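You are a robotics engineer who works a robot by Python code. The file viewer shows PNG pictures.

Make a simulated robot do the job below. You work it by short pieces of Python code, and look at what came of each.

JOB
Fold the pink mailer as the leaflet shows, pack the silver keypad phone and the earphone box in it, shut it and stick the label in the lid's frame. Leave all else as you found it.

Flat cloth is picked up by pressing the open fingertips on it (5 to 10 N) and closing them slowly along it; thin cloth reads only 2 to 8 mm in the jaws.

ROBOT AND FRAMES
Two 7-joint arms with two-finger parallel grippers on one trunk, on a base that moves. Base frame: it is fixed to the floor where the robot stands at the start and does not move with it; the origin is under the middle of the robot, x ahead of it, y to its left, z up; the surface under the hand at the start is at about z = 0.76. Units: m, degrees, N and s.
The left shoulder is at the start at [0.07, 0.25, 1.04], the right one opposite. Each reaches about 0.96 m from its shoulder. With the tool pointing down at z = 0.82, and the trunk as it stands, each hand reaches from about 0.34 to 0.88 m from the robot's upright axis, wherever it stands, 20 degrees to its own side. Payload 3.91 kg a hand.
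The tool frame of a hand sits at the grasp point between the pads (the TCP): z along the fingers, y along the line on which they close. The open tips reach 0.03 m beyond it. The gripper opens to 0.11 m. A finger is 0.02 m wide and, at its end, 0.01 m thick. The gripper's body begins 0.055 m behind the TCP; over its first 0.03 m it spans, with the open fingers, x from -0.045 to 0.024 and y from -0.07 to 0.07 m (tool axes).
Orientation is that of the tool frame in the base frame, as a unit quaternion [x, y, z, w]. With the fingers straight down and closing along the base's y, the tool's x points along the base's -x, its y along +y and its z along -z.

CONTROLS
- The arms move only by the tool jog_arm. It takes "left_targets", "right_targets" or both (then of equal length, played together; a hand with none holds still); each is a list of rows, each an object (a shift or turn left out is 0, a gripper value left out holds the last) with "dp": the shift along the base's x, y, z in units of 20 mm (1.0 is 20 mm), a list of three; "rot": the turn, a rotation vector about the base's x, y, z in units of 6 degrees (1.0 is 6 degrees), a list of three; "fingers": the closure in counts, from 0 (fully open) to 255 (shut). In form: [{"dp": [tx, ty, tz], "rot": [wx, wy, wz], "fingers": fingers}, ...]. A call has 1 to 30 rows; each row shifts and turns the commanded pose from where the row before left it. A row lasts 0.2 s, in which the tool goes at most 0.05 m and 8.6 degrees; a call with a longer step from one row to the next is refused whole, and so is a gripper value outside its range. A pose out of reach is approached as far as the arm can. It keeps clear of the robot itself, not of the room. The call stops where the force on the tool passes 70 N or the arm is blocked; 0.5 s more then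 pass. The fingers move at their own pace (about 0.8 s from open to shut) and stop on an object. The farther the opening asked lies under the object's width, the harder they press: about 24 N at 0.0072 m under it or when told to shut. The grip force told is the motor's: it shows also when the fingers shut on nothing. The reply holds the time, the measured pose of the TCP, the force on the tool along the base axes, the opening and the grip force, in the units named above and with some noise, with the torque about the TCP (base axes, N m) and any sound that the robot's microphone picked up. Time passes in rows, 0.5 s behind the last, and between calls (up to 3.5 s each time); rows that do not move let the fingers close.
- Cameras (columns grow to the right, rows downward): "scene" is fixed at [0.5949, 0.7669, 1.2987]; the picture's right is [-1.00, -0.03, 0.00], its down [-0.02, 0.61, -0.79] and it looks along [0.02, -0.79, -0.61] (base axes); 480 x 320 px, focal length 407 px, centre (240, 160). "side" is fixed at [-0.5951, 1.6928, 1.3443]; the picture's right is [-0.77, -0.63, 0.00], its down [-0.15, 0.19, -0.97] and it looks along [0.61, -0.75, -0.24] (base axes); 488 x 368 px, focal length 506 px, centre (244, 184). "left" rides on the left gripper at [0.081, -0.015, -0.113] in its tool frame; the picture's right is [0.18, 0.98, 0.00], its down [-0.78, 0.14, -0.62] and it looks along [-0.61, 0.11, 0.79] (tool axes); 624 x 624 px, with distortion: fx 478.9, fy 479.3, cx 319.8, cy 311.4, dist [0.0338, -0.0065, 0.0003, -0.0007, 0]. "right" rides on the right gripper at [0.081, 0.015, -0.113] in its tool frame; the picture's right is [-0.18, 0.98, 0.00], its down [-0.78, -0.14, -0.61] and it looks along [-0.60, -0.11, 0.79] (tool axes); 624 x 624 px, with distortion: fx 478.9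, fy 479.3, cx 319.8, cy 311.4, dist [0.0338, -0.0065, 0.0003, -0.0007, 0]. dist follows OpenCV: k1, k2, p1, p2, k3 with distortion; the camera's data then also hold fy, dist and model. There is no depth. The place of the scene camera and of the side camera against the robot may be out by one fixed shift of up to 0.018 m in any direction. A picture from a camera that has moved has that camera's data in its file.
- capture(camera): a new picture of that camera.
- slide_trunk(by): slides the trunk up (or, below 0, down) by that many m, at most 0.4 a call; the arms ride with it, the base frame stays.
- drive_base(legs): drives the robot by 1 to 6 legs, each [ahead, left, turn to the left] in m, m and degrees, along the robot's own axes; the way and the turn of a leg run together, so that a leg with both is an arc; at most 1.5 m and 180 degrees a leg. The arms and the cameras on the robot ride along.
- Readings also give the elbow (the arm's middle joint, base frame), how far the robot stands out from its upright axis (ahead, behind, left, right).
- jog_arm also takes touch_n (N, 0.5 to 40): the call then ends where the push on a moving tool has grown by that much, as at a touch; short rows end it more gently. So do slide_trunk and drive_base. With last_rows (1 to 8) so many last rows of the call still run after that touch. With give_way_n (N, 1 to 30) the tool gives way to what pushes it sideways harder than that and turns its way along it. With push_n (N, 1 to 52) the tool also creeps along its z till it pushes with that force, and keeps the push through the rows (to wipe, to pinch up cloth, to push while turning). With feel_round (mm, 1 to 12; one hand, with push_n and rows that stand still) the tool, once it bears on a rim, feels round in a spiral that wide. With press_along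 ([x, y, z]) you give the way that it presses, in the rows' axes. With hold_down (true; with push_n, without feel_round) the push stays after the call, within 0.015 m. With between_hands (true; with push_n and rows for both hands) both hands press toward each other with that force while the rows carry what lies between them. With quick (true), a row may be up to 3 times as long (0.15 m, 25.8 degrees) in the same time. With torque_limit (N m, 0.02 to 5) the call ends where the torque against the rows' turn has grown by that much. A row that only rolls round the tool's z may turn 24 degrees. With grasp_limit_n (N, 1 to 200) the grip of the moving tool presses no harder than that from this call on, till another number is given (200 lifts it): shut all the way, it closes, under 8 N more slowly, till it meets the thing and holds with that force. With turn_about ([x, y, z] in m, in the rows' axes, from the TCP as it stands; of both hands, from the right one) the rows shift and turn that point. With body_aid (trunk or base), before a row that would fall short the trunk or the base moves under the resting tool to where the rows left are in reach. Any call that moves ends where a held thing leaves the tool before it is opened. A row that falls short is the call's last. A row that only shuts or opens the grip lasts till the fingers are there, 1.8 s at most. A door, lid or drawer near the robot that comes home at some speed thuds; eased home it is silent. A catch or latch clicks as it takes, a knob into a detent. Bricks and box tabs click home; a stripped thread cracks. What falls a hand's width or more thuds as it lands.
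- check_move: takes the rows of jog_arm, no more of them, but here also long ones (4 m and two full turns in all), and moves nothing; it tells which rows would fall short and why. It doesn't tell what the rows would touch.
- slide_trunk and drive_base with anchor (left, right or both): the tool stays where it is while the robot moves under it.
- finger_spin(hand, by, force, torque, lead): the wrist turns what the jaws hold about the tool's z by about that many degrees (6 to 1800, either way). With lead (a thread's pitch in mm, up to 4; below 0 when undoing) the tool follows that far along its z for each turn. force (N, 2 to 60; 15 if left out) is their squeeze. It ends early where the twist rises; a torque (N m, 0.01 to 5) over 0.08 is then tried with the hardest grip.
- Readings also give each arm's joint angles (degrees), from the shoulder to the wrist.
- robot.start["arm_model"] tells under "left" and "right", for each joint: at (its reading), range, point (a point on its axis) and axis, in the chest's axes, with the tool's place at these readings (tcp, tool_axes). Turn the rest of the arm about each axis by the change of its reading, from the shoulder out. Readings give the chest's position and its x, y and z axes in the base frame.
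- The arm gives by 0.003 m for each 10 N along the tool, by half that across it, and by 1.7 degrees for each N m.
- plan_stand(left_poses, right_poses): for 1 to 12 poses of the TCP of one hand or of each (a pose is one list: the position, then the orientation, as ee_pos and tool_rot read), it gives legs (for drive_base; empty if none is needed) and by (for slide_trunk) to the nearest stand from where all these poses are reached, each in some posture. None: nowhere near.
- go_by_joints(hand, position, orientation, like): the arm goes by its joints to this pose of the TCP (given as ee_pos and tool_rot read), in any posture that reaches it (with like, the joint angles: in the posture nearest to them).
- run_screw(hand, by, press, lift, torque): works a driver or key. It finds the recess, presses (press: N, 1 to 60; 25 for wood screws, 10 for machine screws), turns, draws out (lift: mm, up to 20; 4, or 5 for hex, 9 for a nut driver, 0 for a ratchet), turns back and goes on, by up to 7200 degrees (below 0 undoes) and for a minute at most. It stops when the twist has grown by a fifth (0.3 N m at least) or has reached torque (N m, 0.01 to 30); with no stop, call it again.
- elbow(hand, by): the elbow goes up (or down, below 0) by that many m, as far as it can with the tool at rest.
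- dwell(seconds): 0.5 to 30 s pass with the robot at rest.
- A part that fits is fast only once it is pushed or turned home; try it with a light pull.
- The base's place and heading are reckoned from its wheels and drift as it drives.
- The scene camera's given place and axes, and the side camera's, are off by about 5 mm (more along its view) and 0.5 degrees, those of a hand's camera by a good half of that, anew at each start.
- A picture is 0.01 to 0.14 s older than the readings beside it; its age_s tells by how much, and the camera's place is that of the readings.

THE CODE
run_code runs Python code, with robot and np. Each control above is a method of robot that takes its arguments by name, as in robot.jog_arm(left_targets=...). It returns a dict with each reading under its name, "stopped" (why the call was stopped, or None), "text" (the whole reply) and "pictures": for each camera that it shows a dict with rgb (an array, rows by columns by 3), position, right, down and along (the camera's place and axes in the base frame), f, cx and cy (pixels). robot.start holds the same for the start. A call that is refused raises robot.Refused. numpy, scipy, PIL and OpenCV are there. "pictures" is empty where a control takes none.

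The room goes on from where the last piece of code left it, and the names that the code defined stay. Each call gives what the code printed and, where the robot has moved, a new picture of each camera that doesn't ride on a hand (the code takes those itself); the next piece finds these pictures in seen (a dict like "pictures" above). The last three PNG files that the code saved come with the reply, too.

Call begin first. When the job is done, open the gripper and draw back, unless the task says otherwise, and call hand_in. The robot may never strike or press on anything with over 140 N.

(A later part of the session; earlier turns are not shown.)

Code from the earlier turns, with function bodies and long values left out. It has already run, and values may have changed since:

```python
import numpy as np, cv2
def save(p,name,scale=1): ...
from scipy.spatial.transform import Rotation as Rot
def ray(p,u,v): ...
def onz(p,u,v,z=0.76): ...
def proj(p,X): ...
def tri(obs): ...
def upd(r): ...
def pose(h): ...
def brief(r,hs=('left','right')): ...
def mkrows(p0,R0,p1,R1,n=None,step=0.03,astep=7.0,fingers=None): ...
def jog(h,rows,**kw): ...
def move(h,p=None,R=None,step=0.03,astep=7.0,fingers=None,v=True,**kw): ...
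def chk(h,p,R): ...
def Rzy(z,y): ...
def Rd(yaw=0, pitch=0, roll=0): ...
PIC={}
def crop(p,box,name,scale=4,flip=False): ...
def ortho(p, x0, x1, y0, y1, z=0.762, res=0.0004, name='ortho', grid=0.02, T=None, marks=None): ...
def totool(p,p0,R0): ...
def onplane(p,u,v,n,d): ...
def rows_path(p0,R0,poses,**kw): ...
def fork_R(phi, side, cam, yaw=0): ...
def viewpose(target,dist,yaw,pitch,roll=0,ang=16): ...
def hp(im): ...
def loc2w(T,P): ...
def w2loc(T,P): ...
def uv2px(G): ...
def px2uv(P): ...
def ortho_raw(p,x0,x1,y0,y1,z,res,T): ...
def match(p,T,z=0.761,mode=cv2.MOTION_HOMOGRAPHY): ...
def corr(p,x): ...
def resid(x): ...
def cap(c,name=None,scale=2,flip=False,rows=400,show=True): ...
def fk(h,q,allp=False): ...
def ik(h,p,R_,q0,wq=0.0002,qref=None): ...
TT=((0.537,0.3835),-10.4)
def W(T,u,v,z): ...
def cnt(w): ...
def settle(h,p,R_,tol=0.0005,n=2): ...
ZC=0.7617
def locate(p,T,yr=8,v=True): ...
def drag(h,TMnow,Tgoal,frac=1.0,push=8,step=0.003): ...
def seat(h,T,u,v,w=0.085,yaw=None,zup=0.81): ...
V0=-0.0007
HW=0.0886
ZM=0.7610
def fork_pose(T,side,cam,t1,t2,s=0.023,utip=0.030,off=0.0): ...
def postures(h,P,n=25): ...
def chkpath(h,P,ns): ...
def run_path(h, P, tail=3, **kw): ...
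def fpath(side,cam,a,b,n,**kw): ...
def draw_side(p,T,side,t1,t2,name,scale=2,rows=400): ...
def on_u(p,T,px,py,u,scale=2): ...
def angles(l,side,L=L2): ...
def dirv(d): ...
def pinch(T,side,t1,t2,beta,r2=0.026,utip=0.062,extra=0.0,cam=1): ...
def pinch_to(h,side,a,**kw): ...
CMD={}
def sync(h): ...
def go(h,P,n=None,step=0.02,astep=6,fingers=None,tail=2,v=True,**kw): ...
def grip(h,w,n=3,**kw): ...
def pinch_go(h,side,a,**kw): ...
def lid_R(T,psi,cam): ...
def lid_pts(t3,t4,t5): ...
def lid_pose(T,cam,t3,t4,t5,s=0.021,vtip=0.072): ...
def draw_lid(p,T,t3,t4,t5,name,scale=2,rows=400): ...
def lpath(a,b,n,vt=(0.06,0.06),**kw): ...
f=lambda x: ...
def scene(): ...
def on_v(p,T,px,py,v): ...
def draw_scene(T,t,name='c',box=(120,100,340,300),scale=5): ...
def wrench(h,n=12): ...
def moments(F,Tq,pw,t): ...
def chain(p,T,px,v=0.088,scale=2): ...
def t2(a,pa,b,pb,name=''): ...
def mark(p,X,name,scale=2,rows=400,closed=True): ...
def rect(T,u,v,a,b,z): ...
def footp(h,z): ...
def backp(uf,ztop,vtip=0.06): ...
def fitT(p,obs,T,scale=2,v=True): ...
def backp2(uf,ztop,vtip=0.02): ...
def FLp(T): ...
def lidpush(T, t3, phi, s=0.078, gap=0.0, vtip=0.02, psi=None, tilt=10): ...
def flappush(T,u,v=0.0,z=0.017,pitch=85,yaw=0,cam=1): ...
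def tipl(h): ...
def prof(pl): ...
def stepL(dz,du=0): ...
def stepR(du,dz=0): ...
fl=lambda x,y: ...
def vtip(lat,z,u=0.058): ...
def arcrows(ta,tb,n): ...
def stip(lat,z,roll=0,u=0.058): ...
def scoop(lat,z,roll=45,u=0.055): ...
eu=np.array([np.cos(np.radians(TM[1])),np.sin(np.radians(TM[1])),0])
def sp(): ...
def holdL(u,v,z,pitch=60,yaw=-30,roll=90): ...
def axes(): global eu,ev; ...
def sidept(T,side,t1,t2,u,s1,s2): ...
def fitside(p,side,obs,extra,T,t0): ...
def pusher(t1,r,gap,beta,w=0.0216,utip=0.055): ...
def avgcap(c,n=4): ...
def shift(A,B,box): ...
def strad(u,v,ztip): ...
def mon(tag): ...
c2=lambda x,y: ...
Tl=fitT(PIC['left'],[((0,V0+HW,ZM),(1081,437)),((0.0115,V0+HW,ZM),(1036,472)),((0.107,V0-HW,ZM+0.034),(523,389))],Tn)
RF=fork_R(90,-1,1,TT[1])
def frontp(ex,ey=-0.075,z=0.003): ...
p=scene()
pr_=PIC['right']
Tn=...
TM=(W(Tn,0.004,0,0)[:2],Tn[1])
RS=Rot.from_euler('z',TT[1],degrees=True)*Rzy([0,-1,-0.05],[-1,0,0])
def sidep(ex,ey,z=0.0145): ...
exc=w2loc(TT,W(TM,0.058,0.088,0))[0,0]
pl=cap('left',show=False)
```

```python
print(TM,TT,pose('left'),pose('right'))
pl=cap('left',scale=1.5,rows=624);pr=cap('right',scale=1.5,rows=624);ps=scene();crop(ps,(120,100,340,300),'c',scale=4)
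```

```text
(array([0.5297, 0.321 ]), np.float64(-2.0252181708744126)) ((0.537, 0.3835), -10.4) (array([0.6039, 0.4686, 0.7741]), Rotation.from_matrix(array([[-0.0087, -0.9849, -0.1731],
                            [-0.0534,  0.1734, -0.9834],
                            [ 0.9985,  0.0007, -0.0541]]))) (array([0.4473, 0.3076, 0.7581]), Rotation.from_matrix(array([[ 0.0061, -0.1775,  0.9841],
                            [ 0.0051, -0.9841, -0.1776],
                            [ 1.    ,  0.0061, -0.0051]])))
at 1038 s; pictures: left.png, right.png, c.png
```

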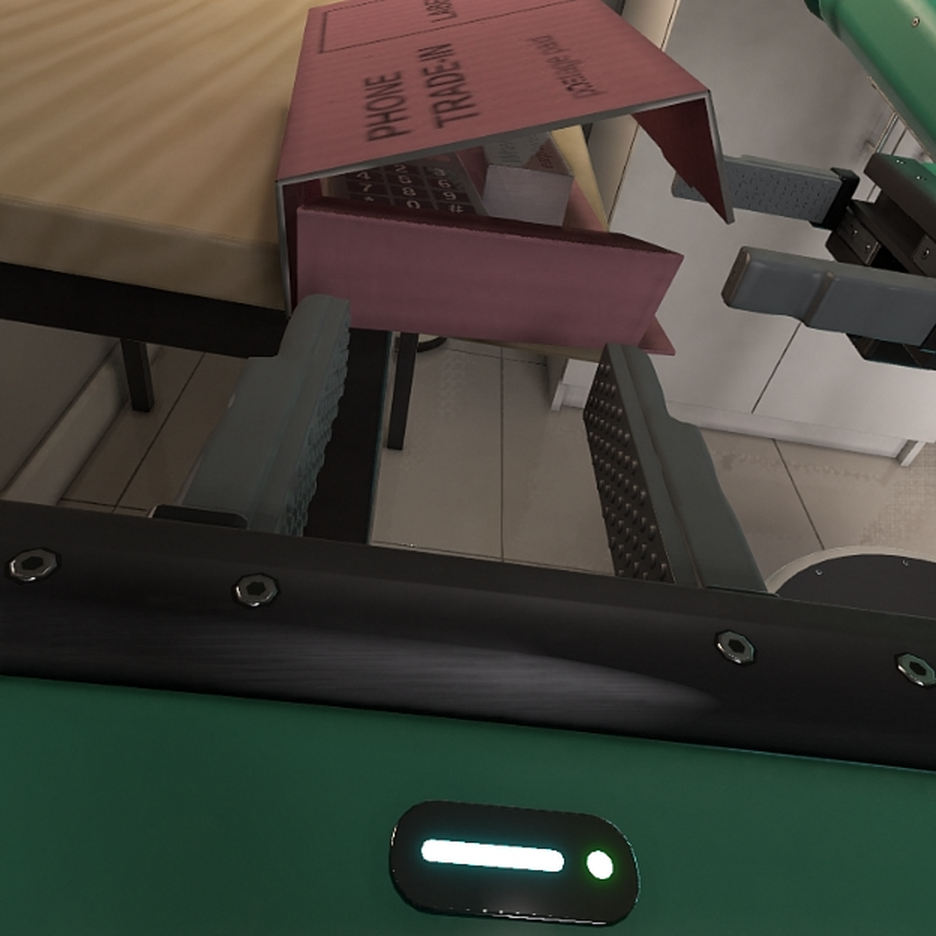

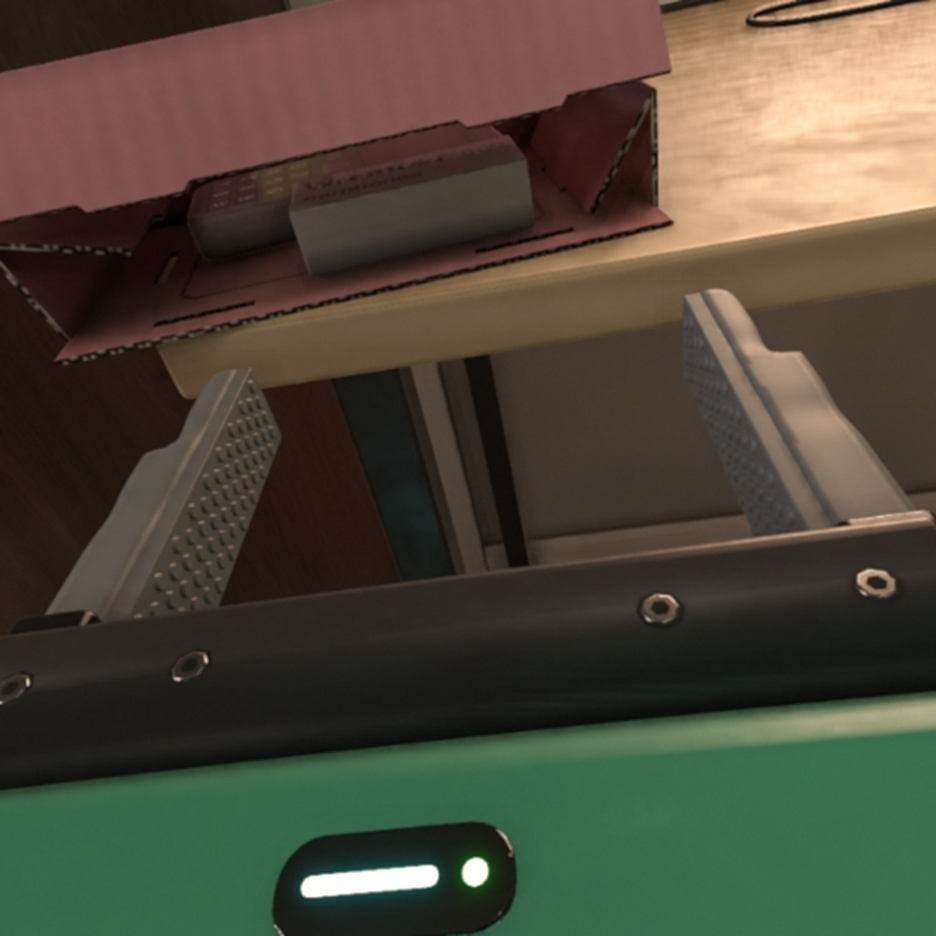

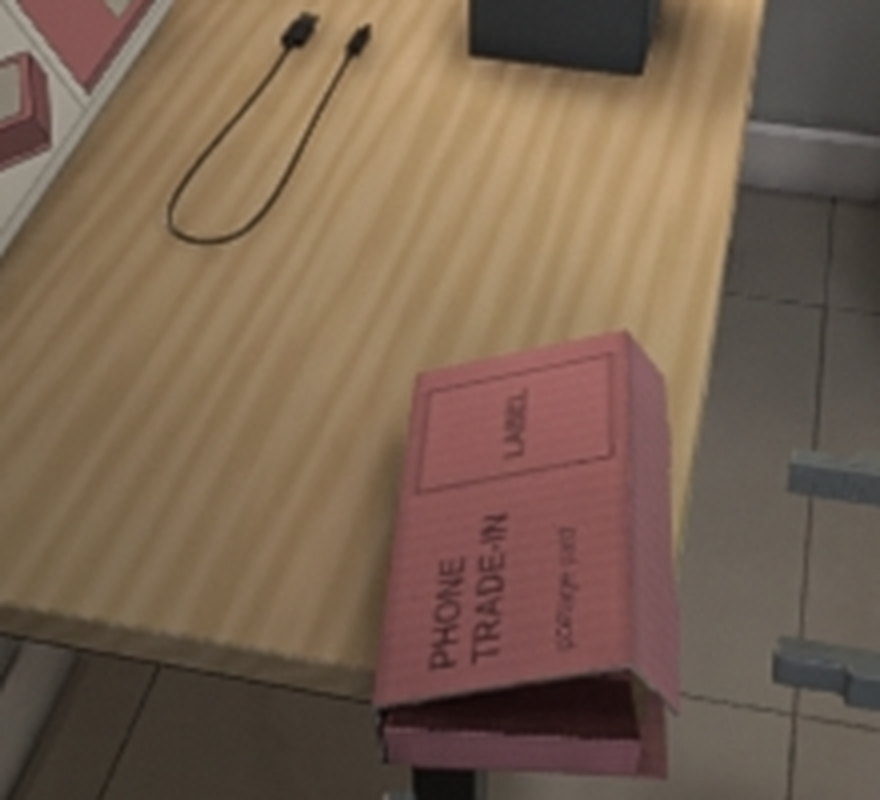

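```python
print(exc, CMD['left'][0], sidep(exc,0.065,0.0145)[0])
r=go('left',sidep(exc,0.055,0.0175),n=2,tail=2)
r=go('left',sidep(exc+0.008,0.015,0.0175),n=10,tail=2,touch_n=4)
print(w2loc(TT,pose('left')[0]+pose('left')[1].apply([0,0,0.03])))
pl=cap('left',scale=1.5,rows=450);pr=cap('right',scale=1.5,rows=450);ps=scene();crop(ps,(120,100,340,300),'c',scale=4)
```

```text
0.0486336303356557 [0.602  0.4681 0.777 ] [0.602  0.4681 0.777 ]
t=1039.0 stopped=None
 left: p=[0.6012, 0.4566, 0.7775] z=[-0.172 -0.984 -0.055] y=[-0.985  0.172 -0.   ] F=[0.3, 0.4, 0.5] T=[0.02, 0.03, 0.0] w=0.0551 g=0.0
 left joints allow a turn about the tool's z of: [80.0, -310.0]
  off by [ 1.  -1.7 -2.5] [ 0.3 -0.1  0.5] meanF [-0.03, 0.05, 0.01]
t=1041.6 stopped=None
 left: p=[0.6041, 0.4153, 0.7779] z=[-0.173 -0.983 -0.054] y=[-0.985  0.173  0.001] F=[-0.7, 0.1, -0.3] T=[0.0, 0.0, 0.06] w=0.0551 g=0.1
 left joints allow a turn about the tool's z of: [80.0, -310.0]
  off by [ 3.3 -2.2 -2.1] [ 0.2 -0.   0.4] meanF [-0.15, 0.13, -0.41]
[[0.0605 0.0134 0.7763]]
at 1042 s; pictures: scene, side, left.png, right.png, c.png
```

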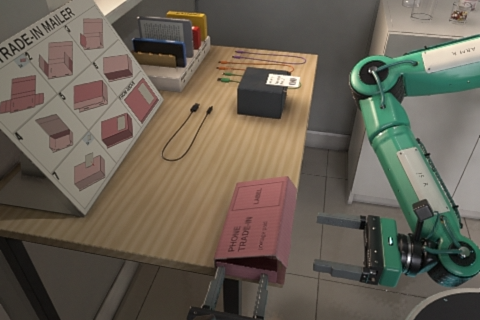

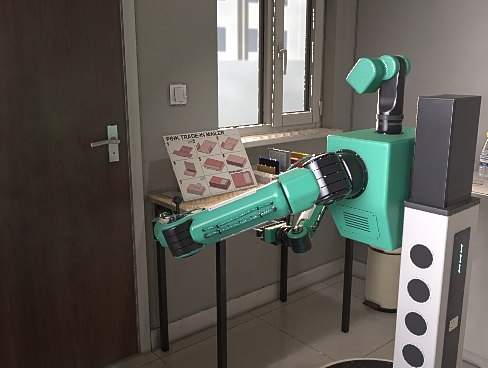

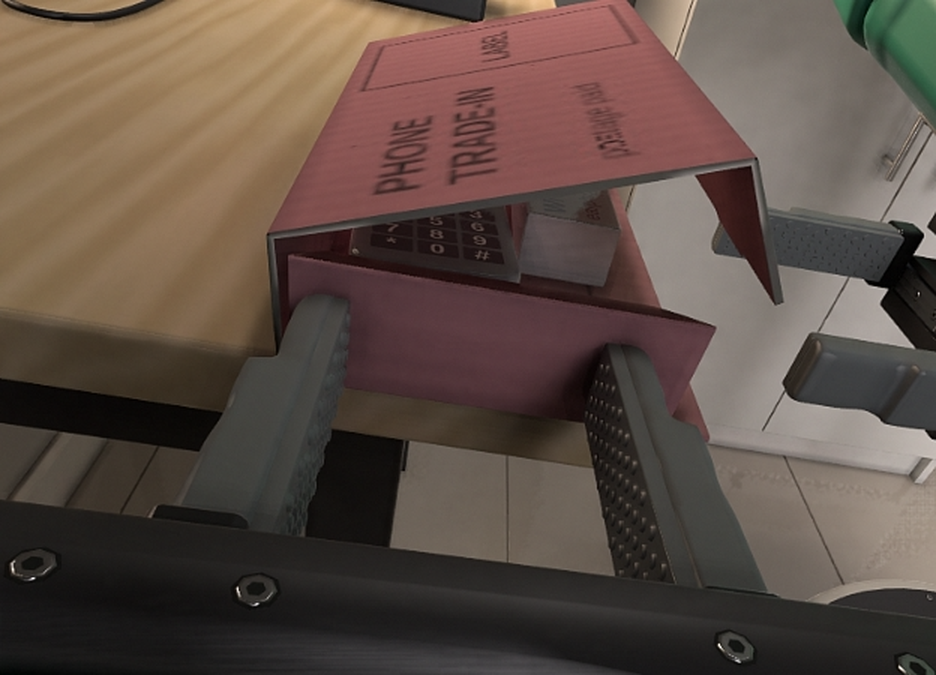

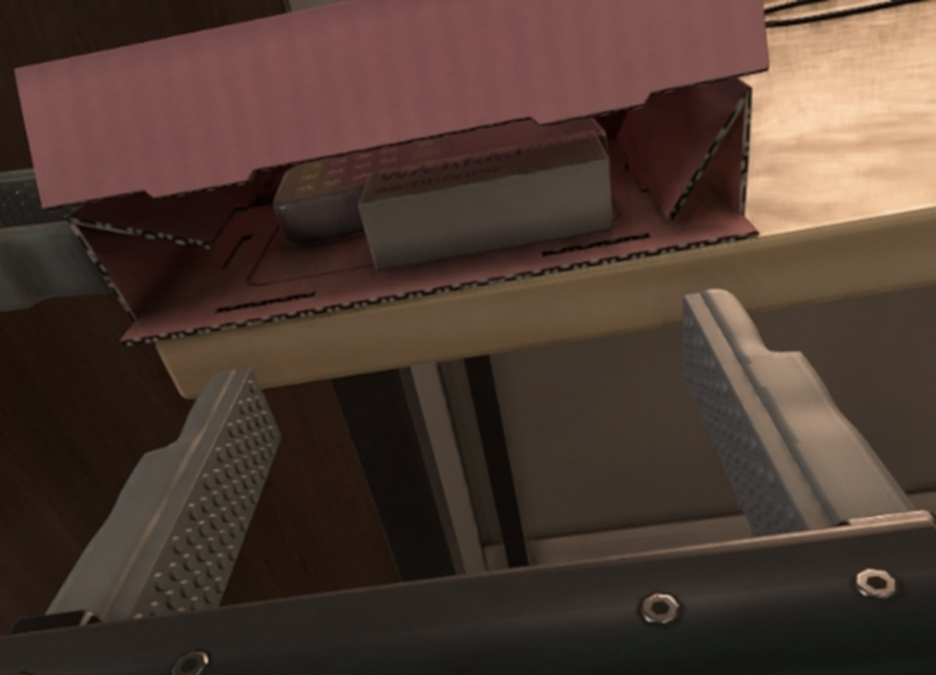

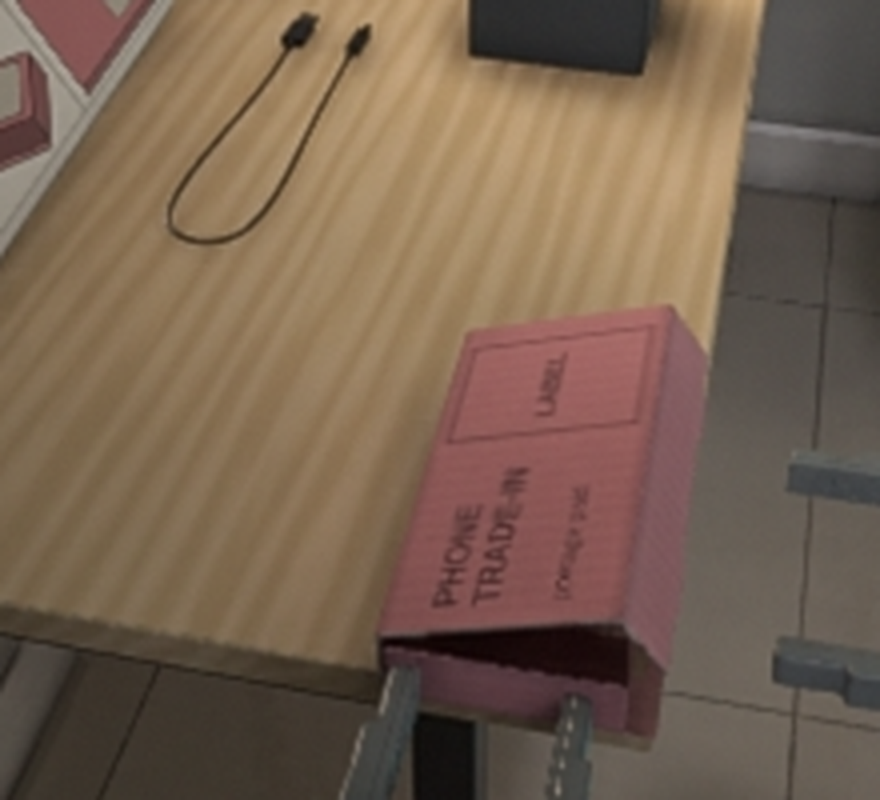

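```python
r=go('left',[sidep(exc+0.008,0.020,0.0175),sidep(exc+0.001,0.020,0.0175)],n=3,tail=1,v=False)
r=go('left',sidep(exc+0.014,-0.022,0.0175),n=10,tail=2,touch_n=4)
print(w2loc(TT,pose('left')[0]+pose('left')[1].apply([0,0,0.03])))
pl=cap('left',scale=1.5,rows=450);pr=cap('right',scale=1.5,rows=450);ps=scene();crop(ps,(120,100,340,300),'c',scale=4)
```

```text
t=1045.8 stopped=None
 left: p=[0.6023, 0.378, 0.7779] z=[-0.173 -0.983 -0.054] y=[-0.985  0.173  0.001] F=[-0.5, -0.1, 0.0] T=[-0.01, -0.03, 0.01] w=0.0551 g=0.1
 left joints allow a turn about the tool's z of: [80.0, -310.0]
  off by [ 2.3 -2.  -2.1] [ 0.2 -0.   0.4] meanF [0.02, -0.06, -0.03]
[[ 0.0654 -0.0236  0.7763]]
at 1046 s; pictures: scene, side, left.png, right.png, c.png
```

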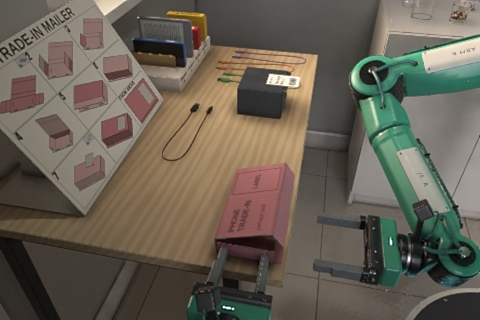

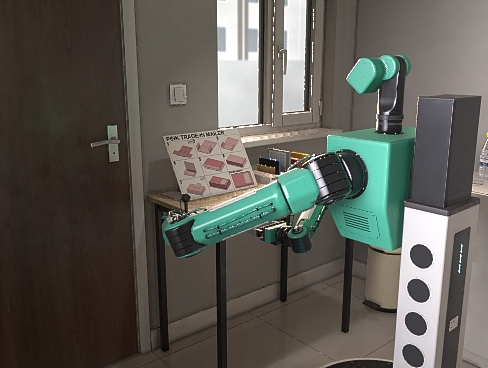

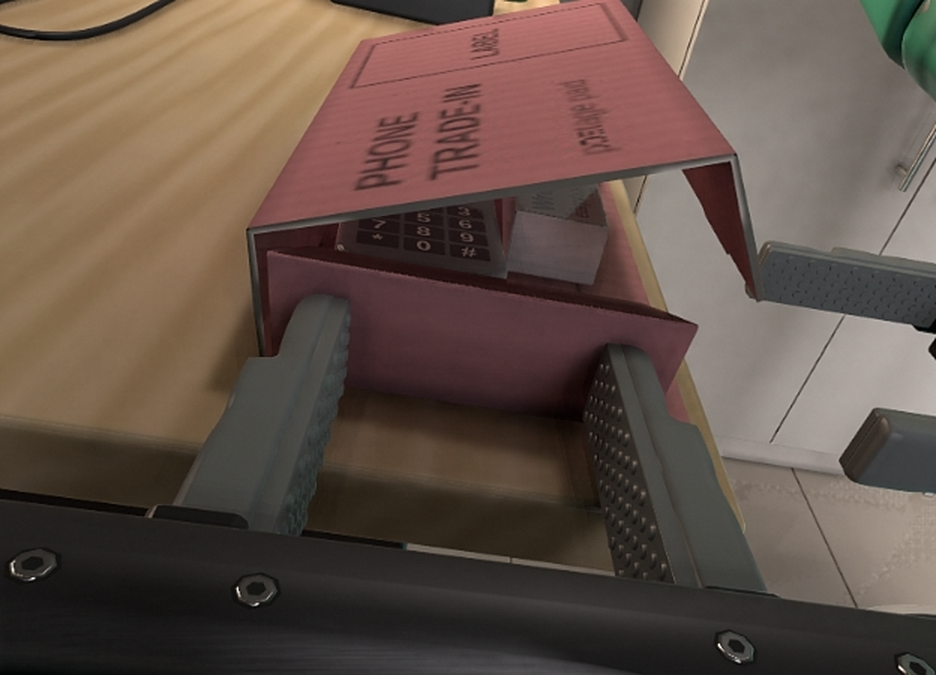

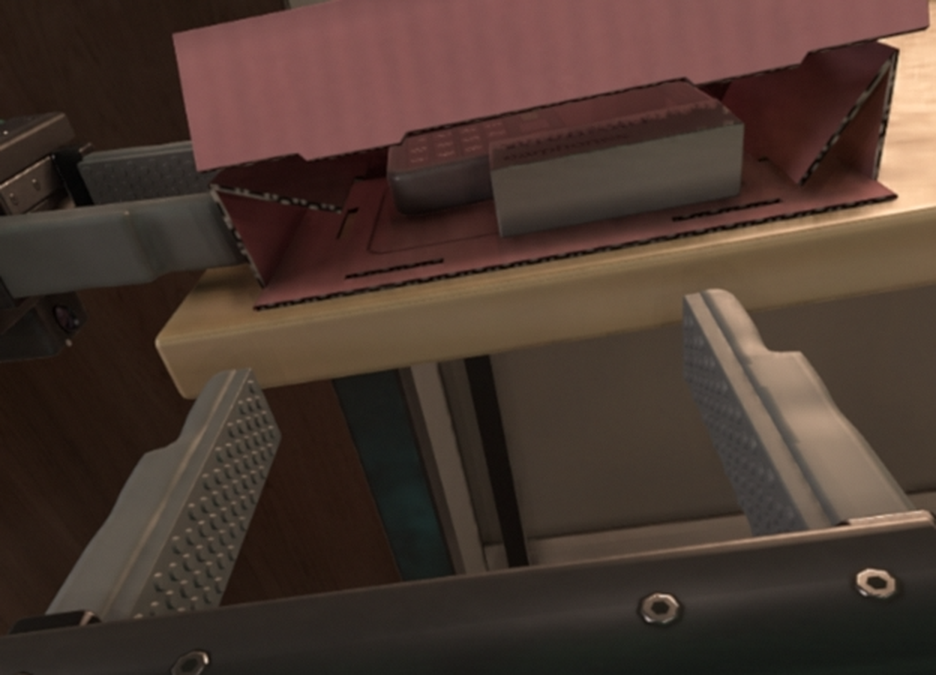

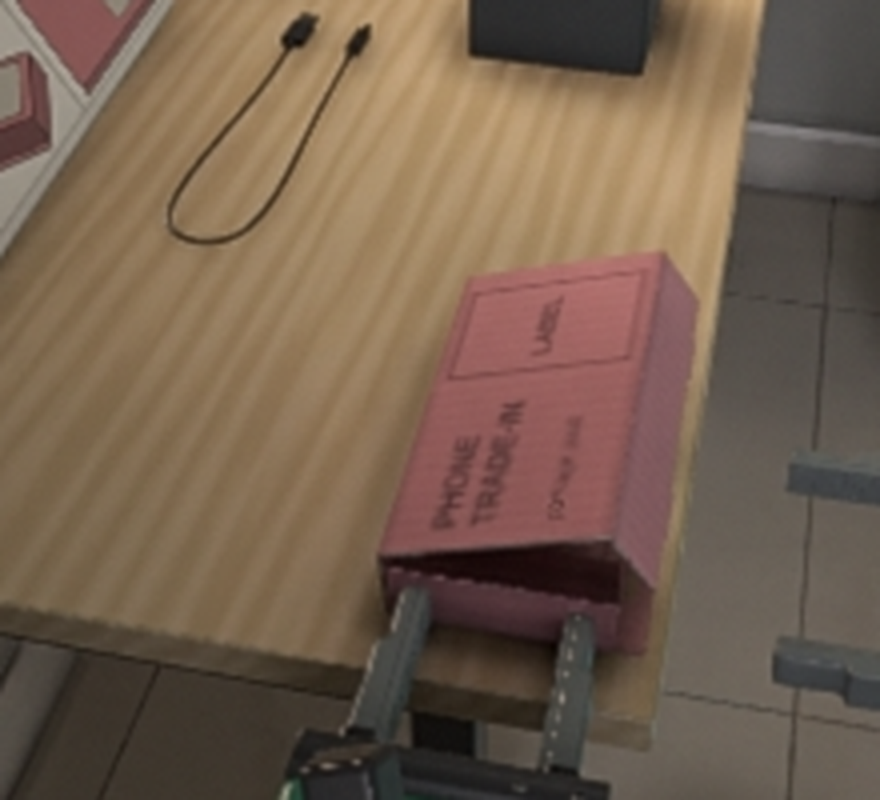

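```python
r=go('left',sidep(exc+0.014,0.04,0.02),n=4,tail=2,v=False)
pl=cap('left',scale=2,rows=400);pr=cap('right',scale=2,rows=400)
TMg=(W(TT,0.012,-0.0236-0.0886,0)[:2],-10.0)
mark(pl,FLp(TMg),'left');mark(pr,FLp(TMg),'right')
print(r['left_joints'] if 'left_joints' in r else [k for k in r])
print(r['text'])
```

```text
['stopped', 'text', 't', 'left_ee_pos', 'left_tool_rot', 'left_contact_force', 'left_mean force', 'left_torque', 'left_width', 'left_gripper_force', 'left_joint angles', 'left_elbow', 'right_ee_pos', 'right_tool_rot', 'right_contact_force', 'right_mean force', 'right_torque', 'right_width', 'right_gripper_force', 'right_joint angles', 'right_elbow', "left joints allow a turn about the tool's z of", 'trunk travel left (down, up)', 'robot x, y, heading', 'stands out', 'chest position', 'chest axes', 'pictures']
t: 1047.1
left_ee_pos: [0.6113, 0.4405, 0.7803]
left_tool_rot: [-0.468, 0.556, -0.442, -0.526]
left_contact_force: [0.3, 0.7, 0.4]
left_mean force: [-0.63, 0.05, 0.35]
left_torque: [-0.01, -0.01, 0.01]
left_width: 0.0551
left_gripper_force: 0.1
left_joint angles: [56.7, 46.2, -71.6, 70.2, -17.1, 68.0, -103.6]
left_elbow: [0.3244, 0.7985, 0.8873]
right_ee_pos: [0.4472, 0.3075, 0.7581]
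right_tool_rot: [0.706, -0.062, 0.703, 0.065]
right_contact_force: [0.6, 0.4, -0.1]
right_mean force: [0.1, -0.01, 0.33]
right_torque: [0.0, 0.01, 0.01]
right_width: 0.0947
right_gripper_force: 0.1
right_joint angles: [70.2, 4.1, -118.2, 107.5, -20.4, -113.1, -68.3]
right_elbow: [0.3265, 0.0029, 0.8949]
left joints allow a turn about the tool's z of: [80.0, -310.0]
trunk travel left (down, up): [-0.477, 0.463]
robot x, y, heading: [-0.0669, 0.3288, -9.3]
stands out: [0.712, 0.29, 0.605, 0.337]
chest position: [-0.0659, 0.3317, 1.0428]
chest axes: [[0.9869, -0.161, -0.0039], [0.161, 0.987, -0.0015], [0.0041, 0.0008, 1.0]]
at 1047 s; pictures: scene, side, left.png, right.png
```

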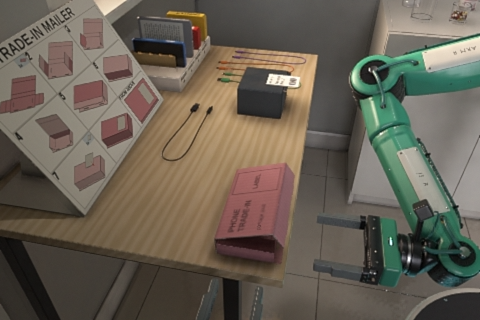

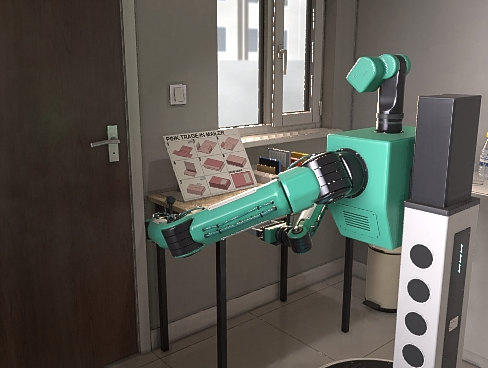

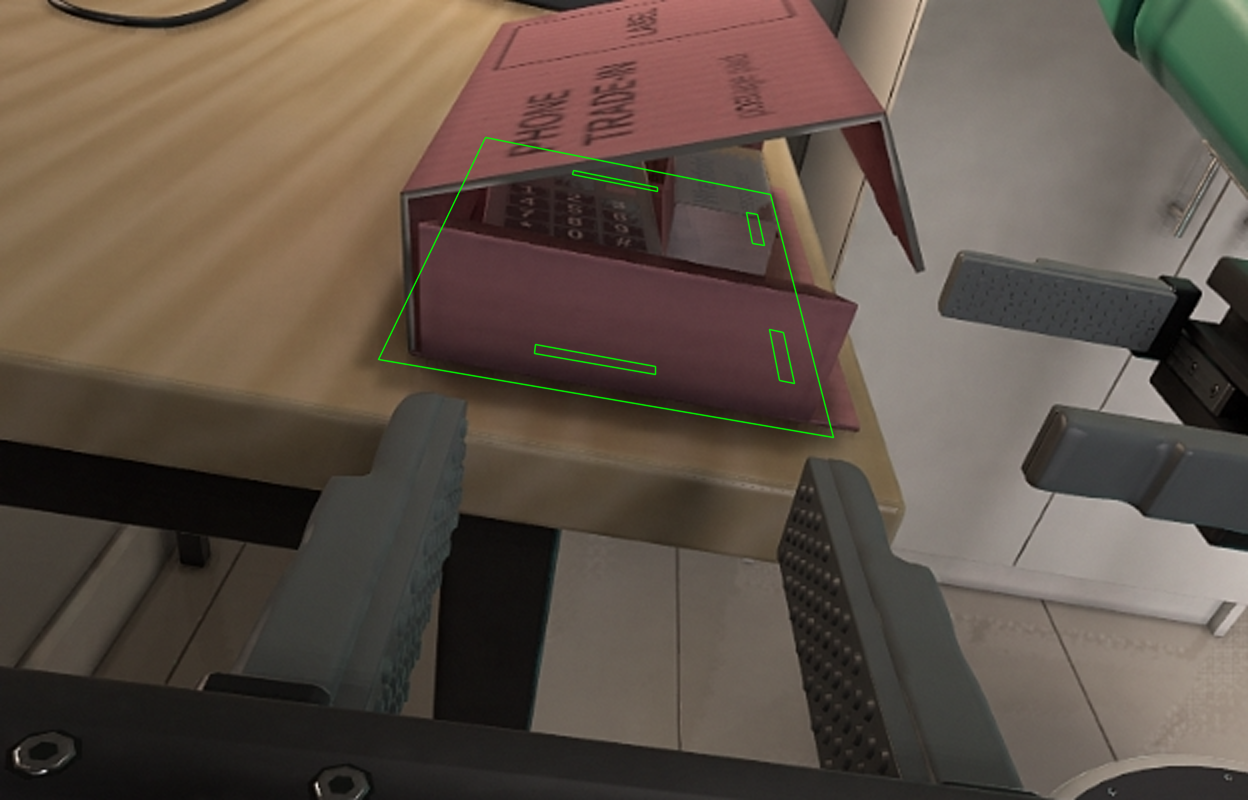

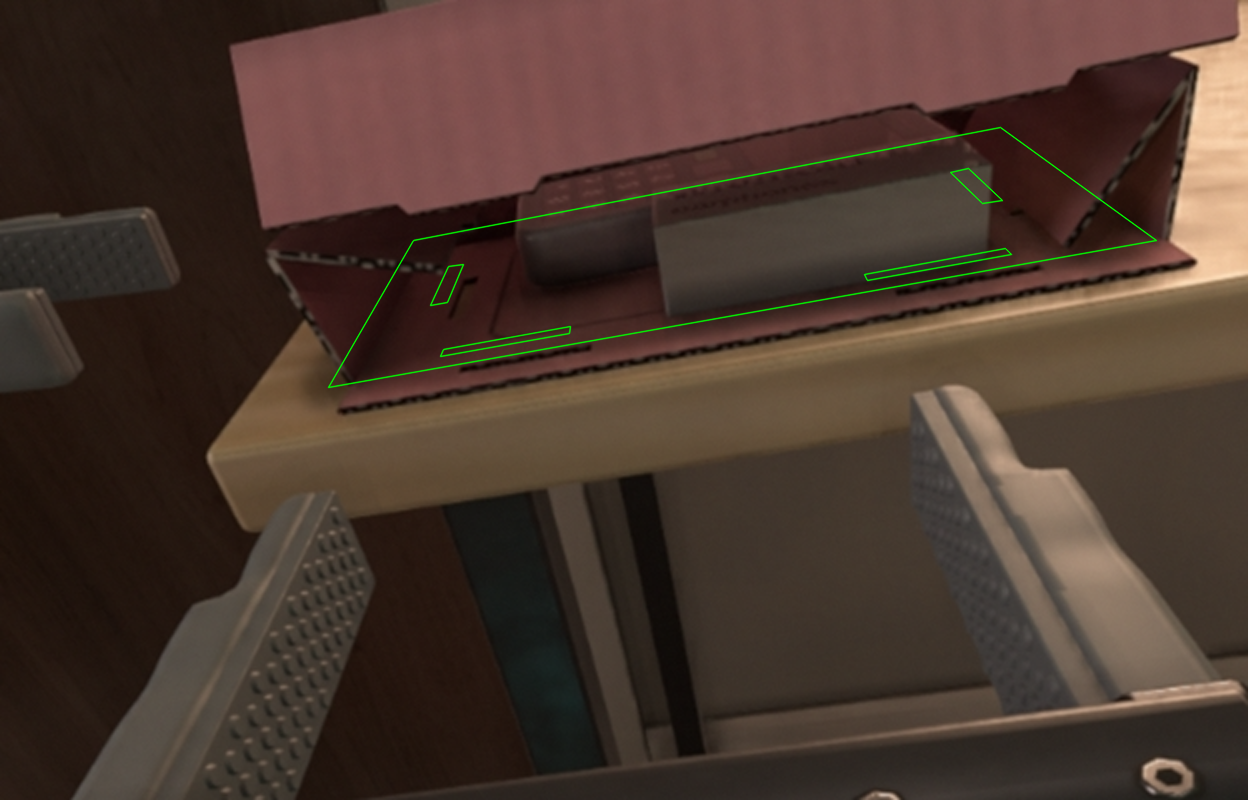

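```python
Ta=fitT(pl,[([0,V0+HW,ZC],(858,429)),([0.1065,V0+HW,ZC],(413,351))],TMg)
Tb=fitT(pr,[([0,V0+HW,ZC],(340,409)),([0,V0-HW,ZC],(1195,259))],TMg)
print(w2loc(TT,[*Ta[0],0]),w2loc(TT,[*Tb[0],0]))
TM=(0.6*Ta[0]+0.4*Tb[0],0.3*Ta[1]+0.7*Tb[1]);axes();print(TM)
for nm,px in [('ear FL',(667,315)),('ear FR',(990,252))]:
    print(nm,w2loc(Tb,onz(pr,px[0]/2-.25,px[1]/2-.25,ZC)))
print('phone',w2loc(Tb,onz(pr,538/2,286/2,ZC)))
chkpath('right',[frontp(-0.06,-0.16,0.02),holdL(-0.04,-0.06,0.03,65,20,90),holdL(0.009,-0.04,0.011,65,20,90)],[4,16,4])
Pi=pinch(TM,1,80,120,80-30+4,0.0205,utip=0.058,extra=0.010);print(Pi[2:])
```

```text
fit [  0.5203   0.2666 -10.3662] [-0.5  0.2  0.4  0.2] moved [-0.0073 -0.0058] -0.3662183658158966
fit [ 0.5176  0.269  -9.8767] [-3.7 -2.1  2.2 -3.2] moved [-0.0105 -0.0039] 0.12330871213284489
[[ 0.0047 -0.118   0.    ]] [[ 0.0016 -0.1162  0.    ]]
(array([0.5192, 0.2675]), np.float64(-10.023549411251777))
ear FL [[0.0181 0.0147 0.7617]]
ear FR [[ 0.0207 -0.0558  0.7617]]
phone [[0.0528 0.0467 0.7617]]
24 every row is in reach
(np.float64(0.03108772399597342), np.float64(0.018801429428258867), np.float64(0.006228623328802494))
at 1047 s; pictures: scene, side
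```

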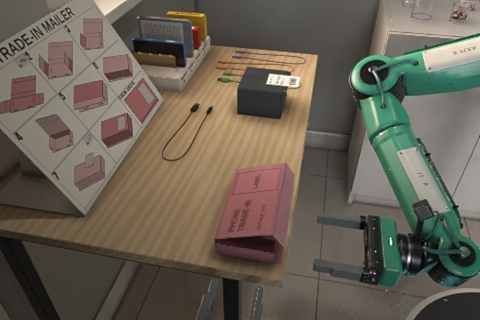

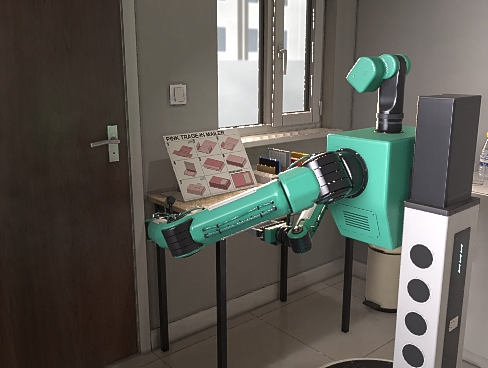

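```python
r=go('right',frontp(-0.06,-0.16,0.02),n=4,fingers=255,tail=0,v=False)
r=go('right',holdL(-0.04,-0.058,0.03,65,20,90),n=16,tail=2)
Ppre=pinch(TM,1,80,120,54,0.0205,utip=-0.035,extra=0.010)
Rmid=Rot.from_euler('z',TM[1]-45,degrees=True)*fork_R(72,1,1,0)
Pmid=(W(TM,-0.045,0.20,ZM+0.03),Rmid)
chkpath('left',[sidep(exc,0.07,0.03),Pmid,(Ppre[0]+[0,0,0.005],Ppre[1])],[2,10,10])
print(r['right_joint angles'],r['right_elbow'])
```

```text
t=1052.1 stopped=None
 right: p=[0.4427, 0.2102, 0.8041] z=[ 0.895  0.16  -0.417] y=[-0.41  -0.075 -0.909] F=[-0.1, -0.2, 0.0] T=[0.01, -0.02, 0.0] w=0.0002 g=18.5
 right joints allow a turn about the tool's z of: [140.0, -220.0]
  off by [-0.2 -2.5  0.4] [-0.  -0.4  0.2] meanF [0.1, -0.17, 0.23]
22 every row is in reach
[38.3, 31.0, -65.8, 129.6, -5.5, -75.2, -30.6] [0.1534, -0.1493, 0.7697]
at 1052 s; pictures: scene, side
```

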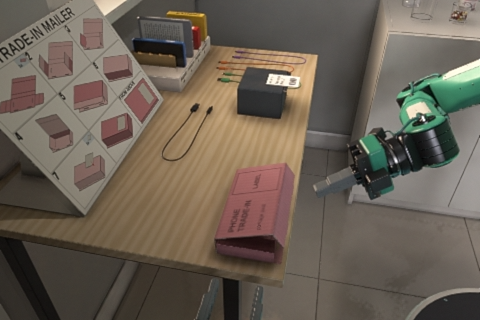

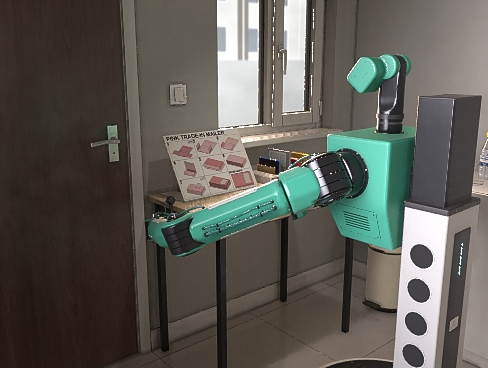

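```python
r=go('left',sidep(exc,0.07,0.03),n=2,tail=0,v=False,fingers=cnt(0.031))
r=go('left',[Pmid,(Ppre[0]+[0,0,0.005],Ppre[1])],n=10,tail=3)
print(r['left_joint angles'],r['left_elbow'],r['right_ee_pos'],r['chest position'])
pl=cap('left',show=False);pr=cap('right',show=False)
mark(pl,FLp(TM),'left');mark(pr,FLp(TM),'right');draw_side(pl,TM,1,80,120,'ls')
```

```text
t=1058.8 stopped=None
 left: p=[0.4709, 0.3625, 0.79] z=[ 0.985 -0.17  -0.009] y=[-0.133 -0.801  0.583] F=[-0.4, -0.1, -0.4] T=[0.02, -0.01, 0.0] w=0.0308 g=0.0
 left joints allow a turn about the tool's z of: [170.0, -30.0]
  off by [ 0.3 -3.3 -3.7] [0.4 0.5 0.2] meanF [-0.18, -0.1, -0.16]
[-9.8, 0.2, -23.1, 125.7, -43.6, -33.4, -109.5] [-0.0116, 0.5671, 0.6425] [0.4436, 0.2098, 0.8046] [-0.068, 0.3306, 1.0419]
at 1059 s; pictures: scene, side, left.png, right.png, ls.png
```

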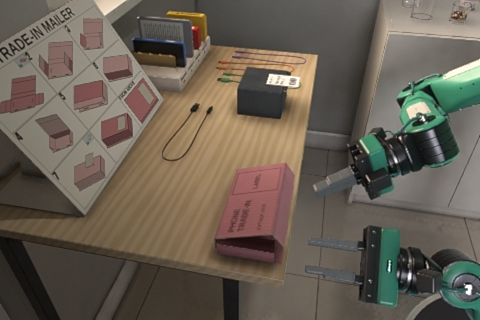

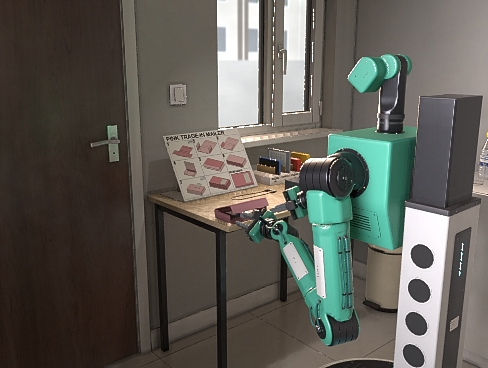

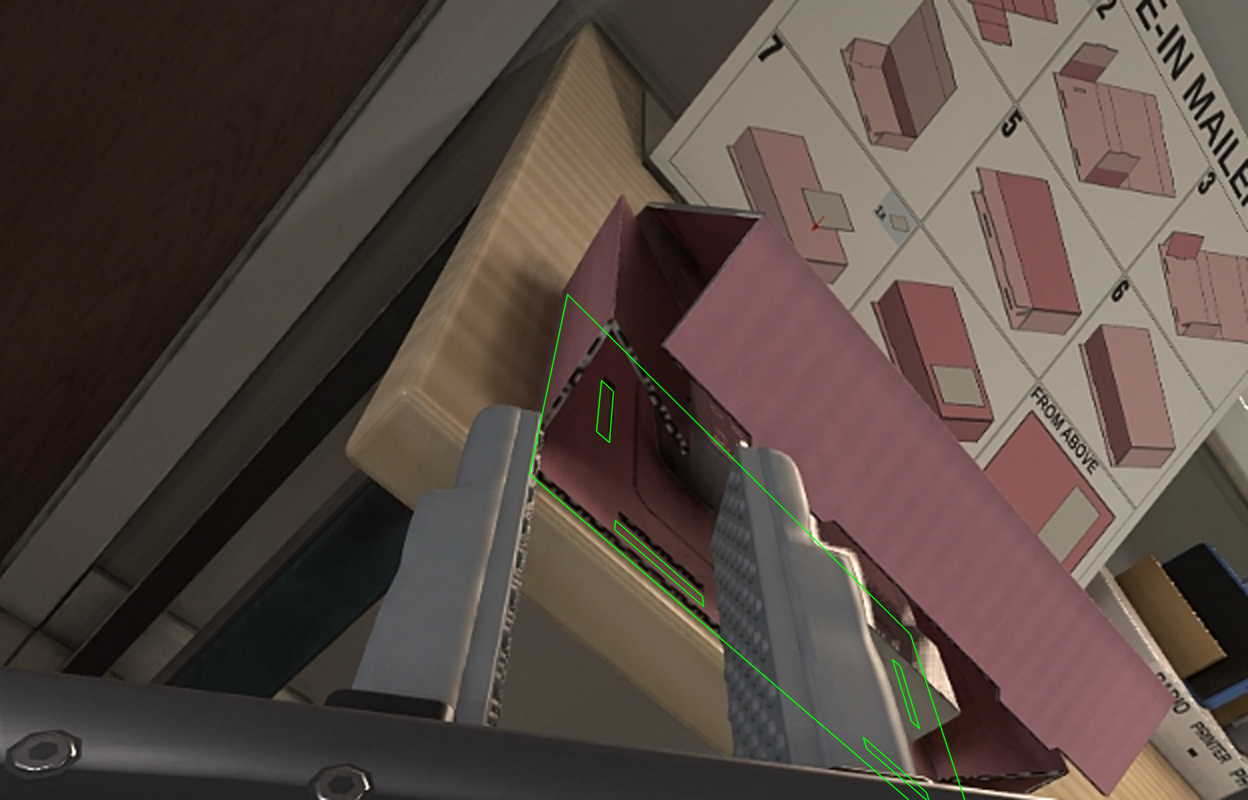

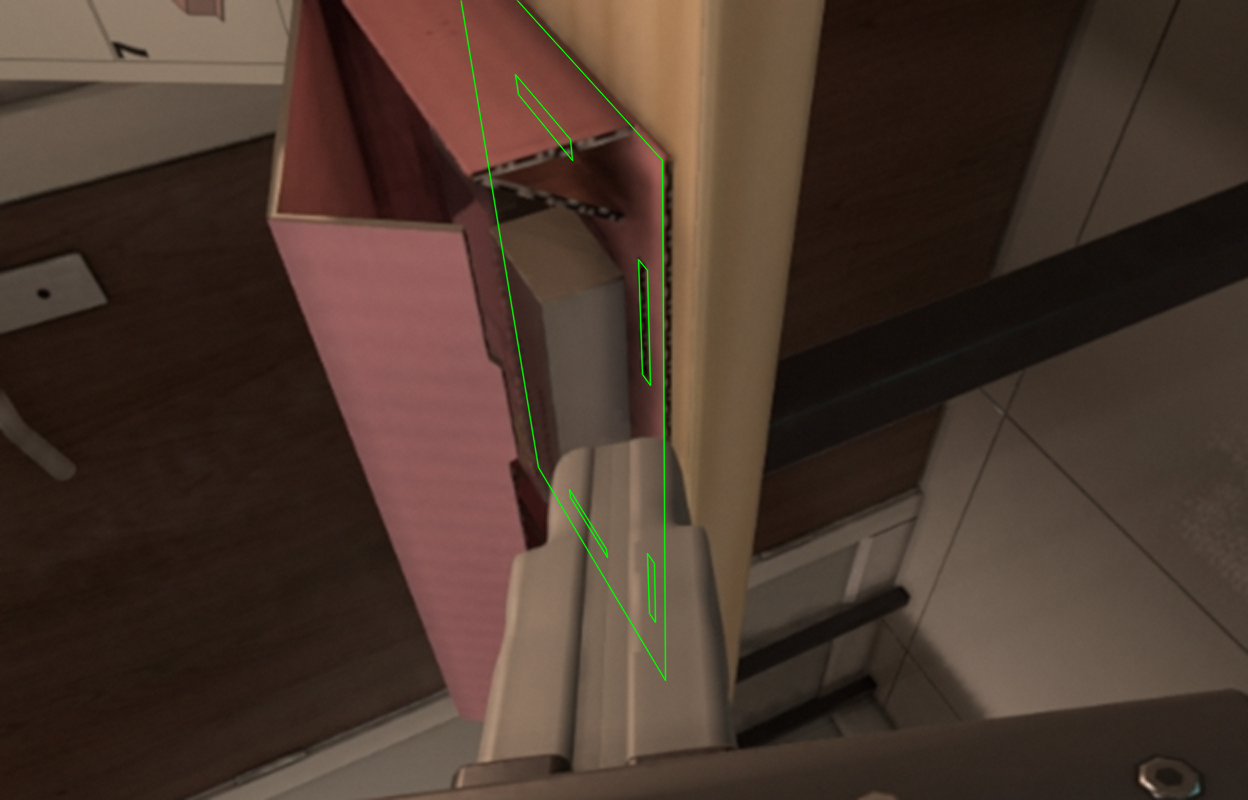

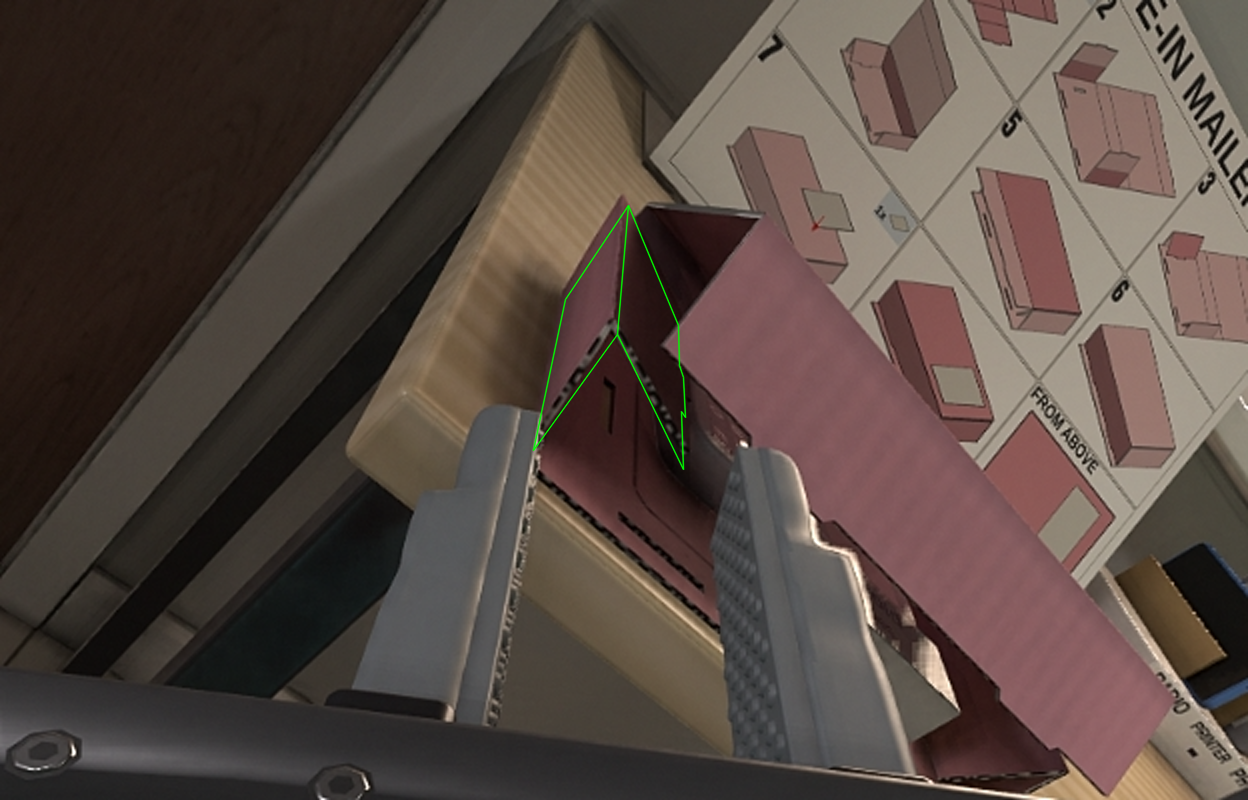

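```python
OFF={'left':pose('left')[0]-CMD['left'][0],'right':pose('right')[0]-CMD['right'][0]};print(OFF)
def oc(h,P): return (P[0]-OFF[h],P[1])
TM=(TM[0]+0.0012*eu[:2],TM[1])
r=go('right',oc('right',holdL(-0.012,-0.046,0.0145,65,20,90)),n=4,tail=1,v=False)
r=go('right',oc('right',holdL(0.0095,-0.04,0.0135,65,20,90)),n=4,tail=2,touch_n=3)
print(tipl('right'))
pr=cap('right');pl=cap('left')
```

```text
{'left': array([ 0.0003, -0.0033, -0.0037]), 'right': array([ 0.0007, -0.0029,  0.0009])}
t=1062.1 stopped=None
 right: p=[0.4955, 0.2234, 0.7866] z=[ 0.895  0.16  -0.417] y=[-0.41  -0.075 -0.909] F=[-0.1, 0.5, 0.4] T=[0.03, -0.01, 0.0] w=0.0002 g=18.7
 right joints allow a turn about the tool's z of: [130.0, -220.0]
  off by [ 0.2 -1.   0.3] [-0.  -0.4  0.2] meanF [-0.06, 0.23, -0.38]
[ 0.0087 -0.0382  0.0131]
at 1062 s; pictures: scene, side, right.png, left.png
```

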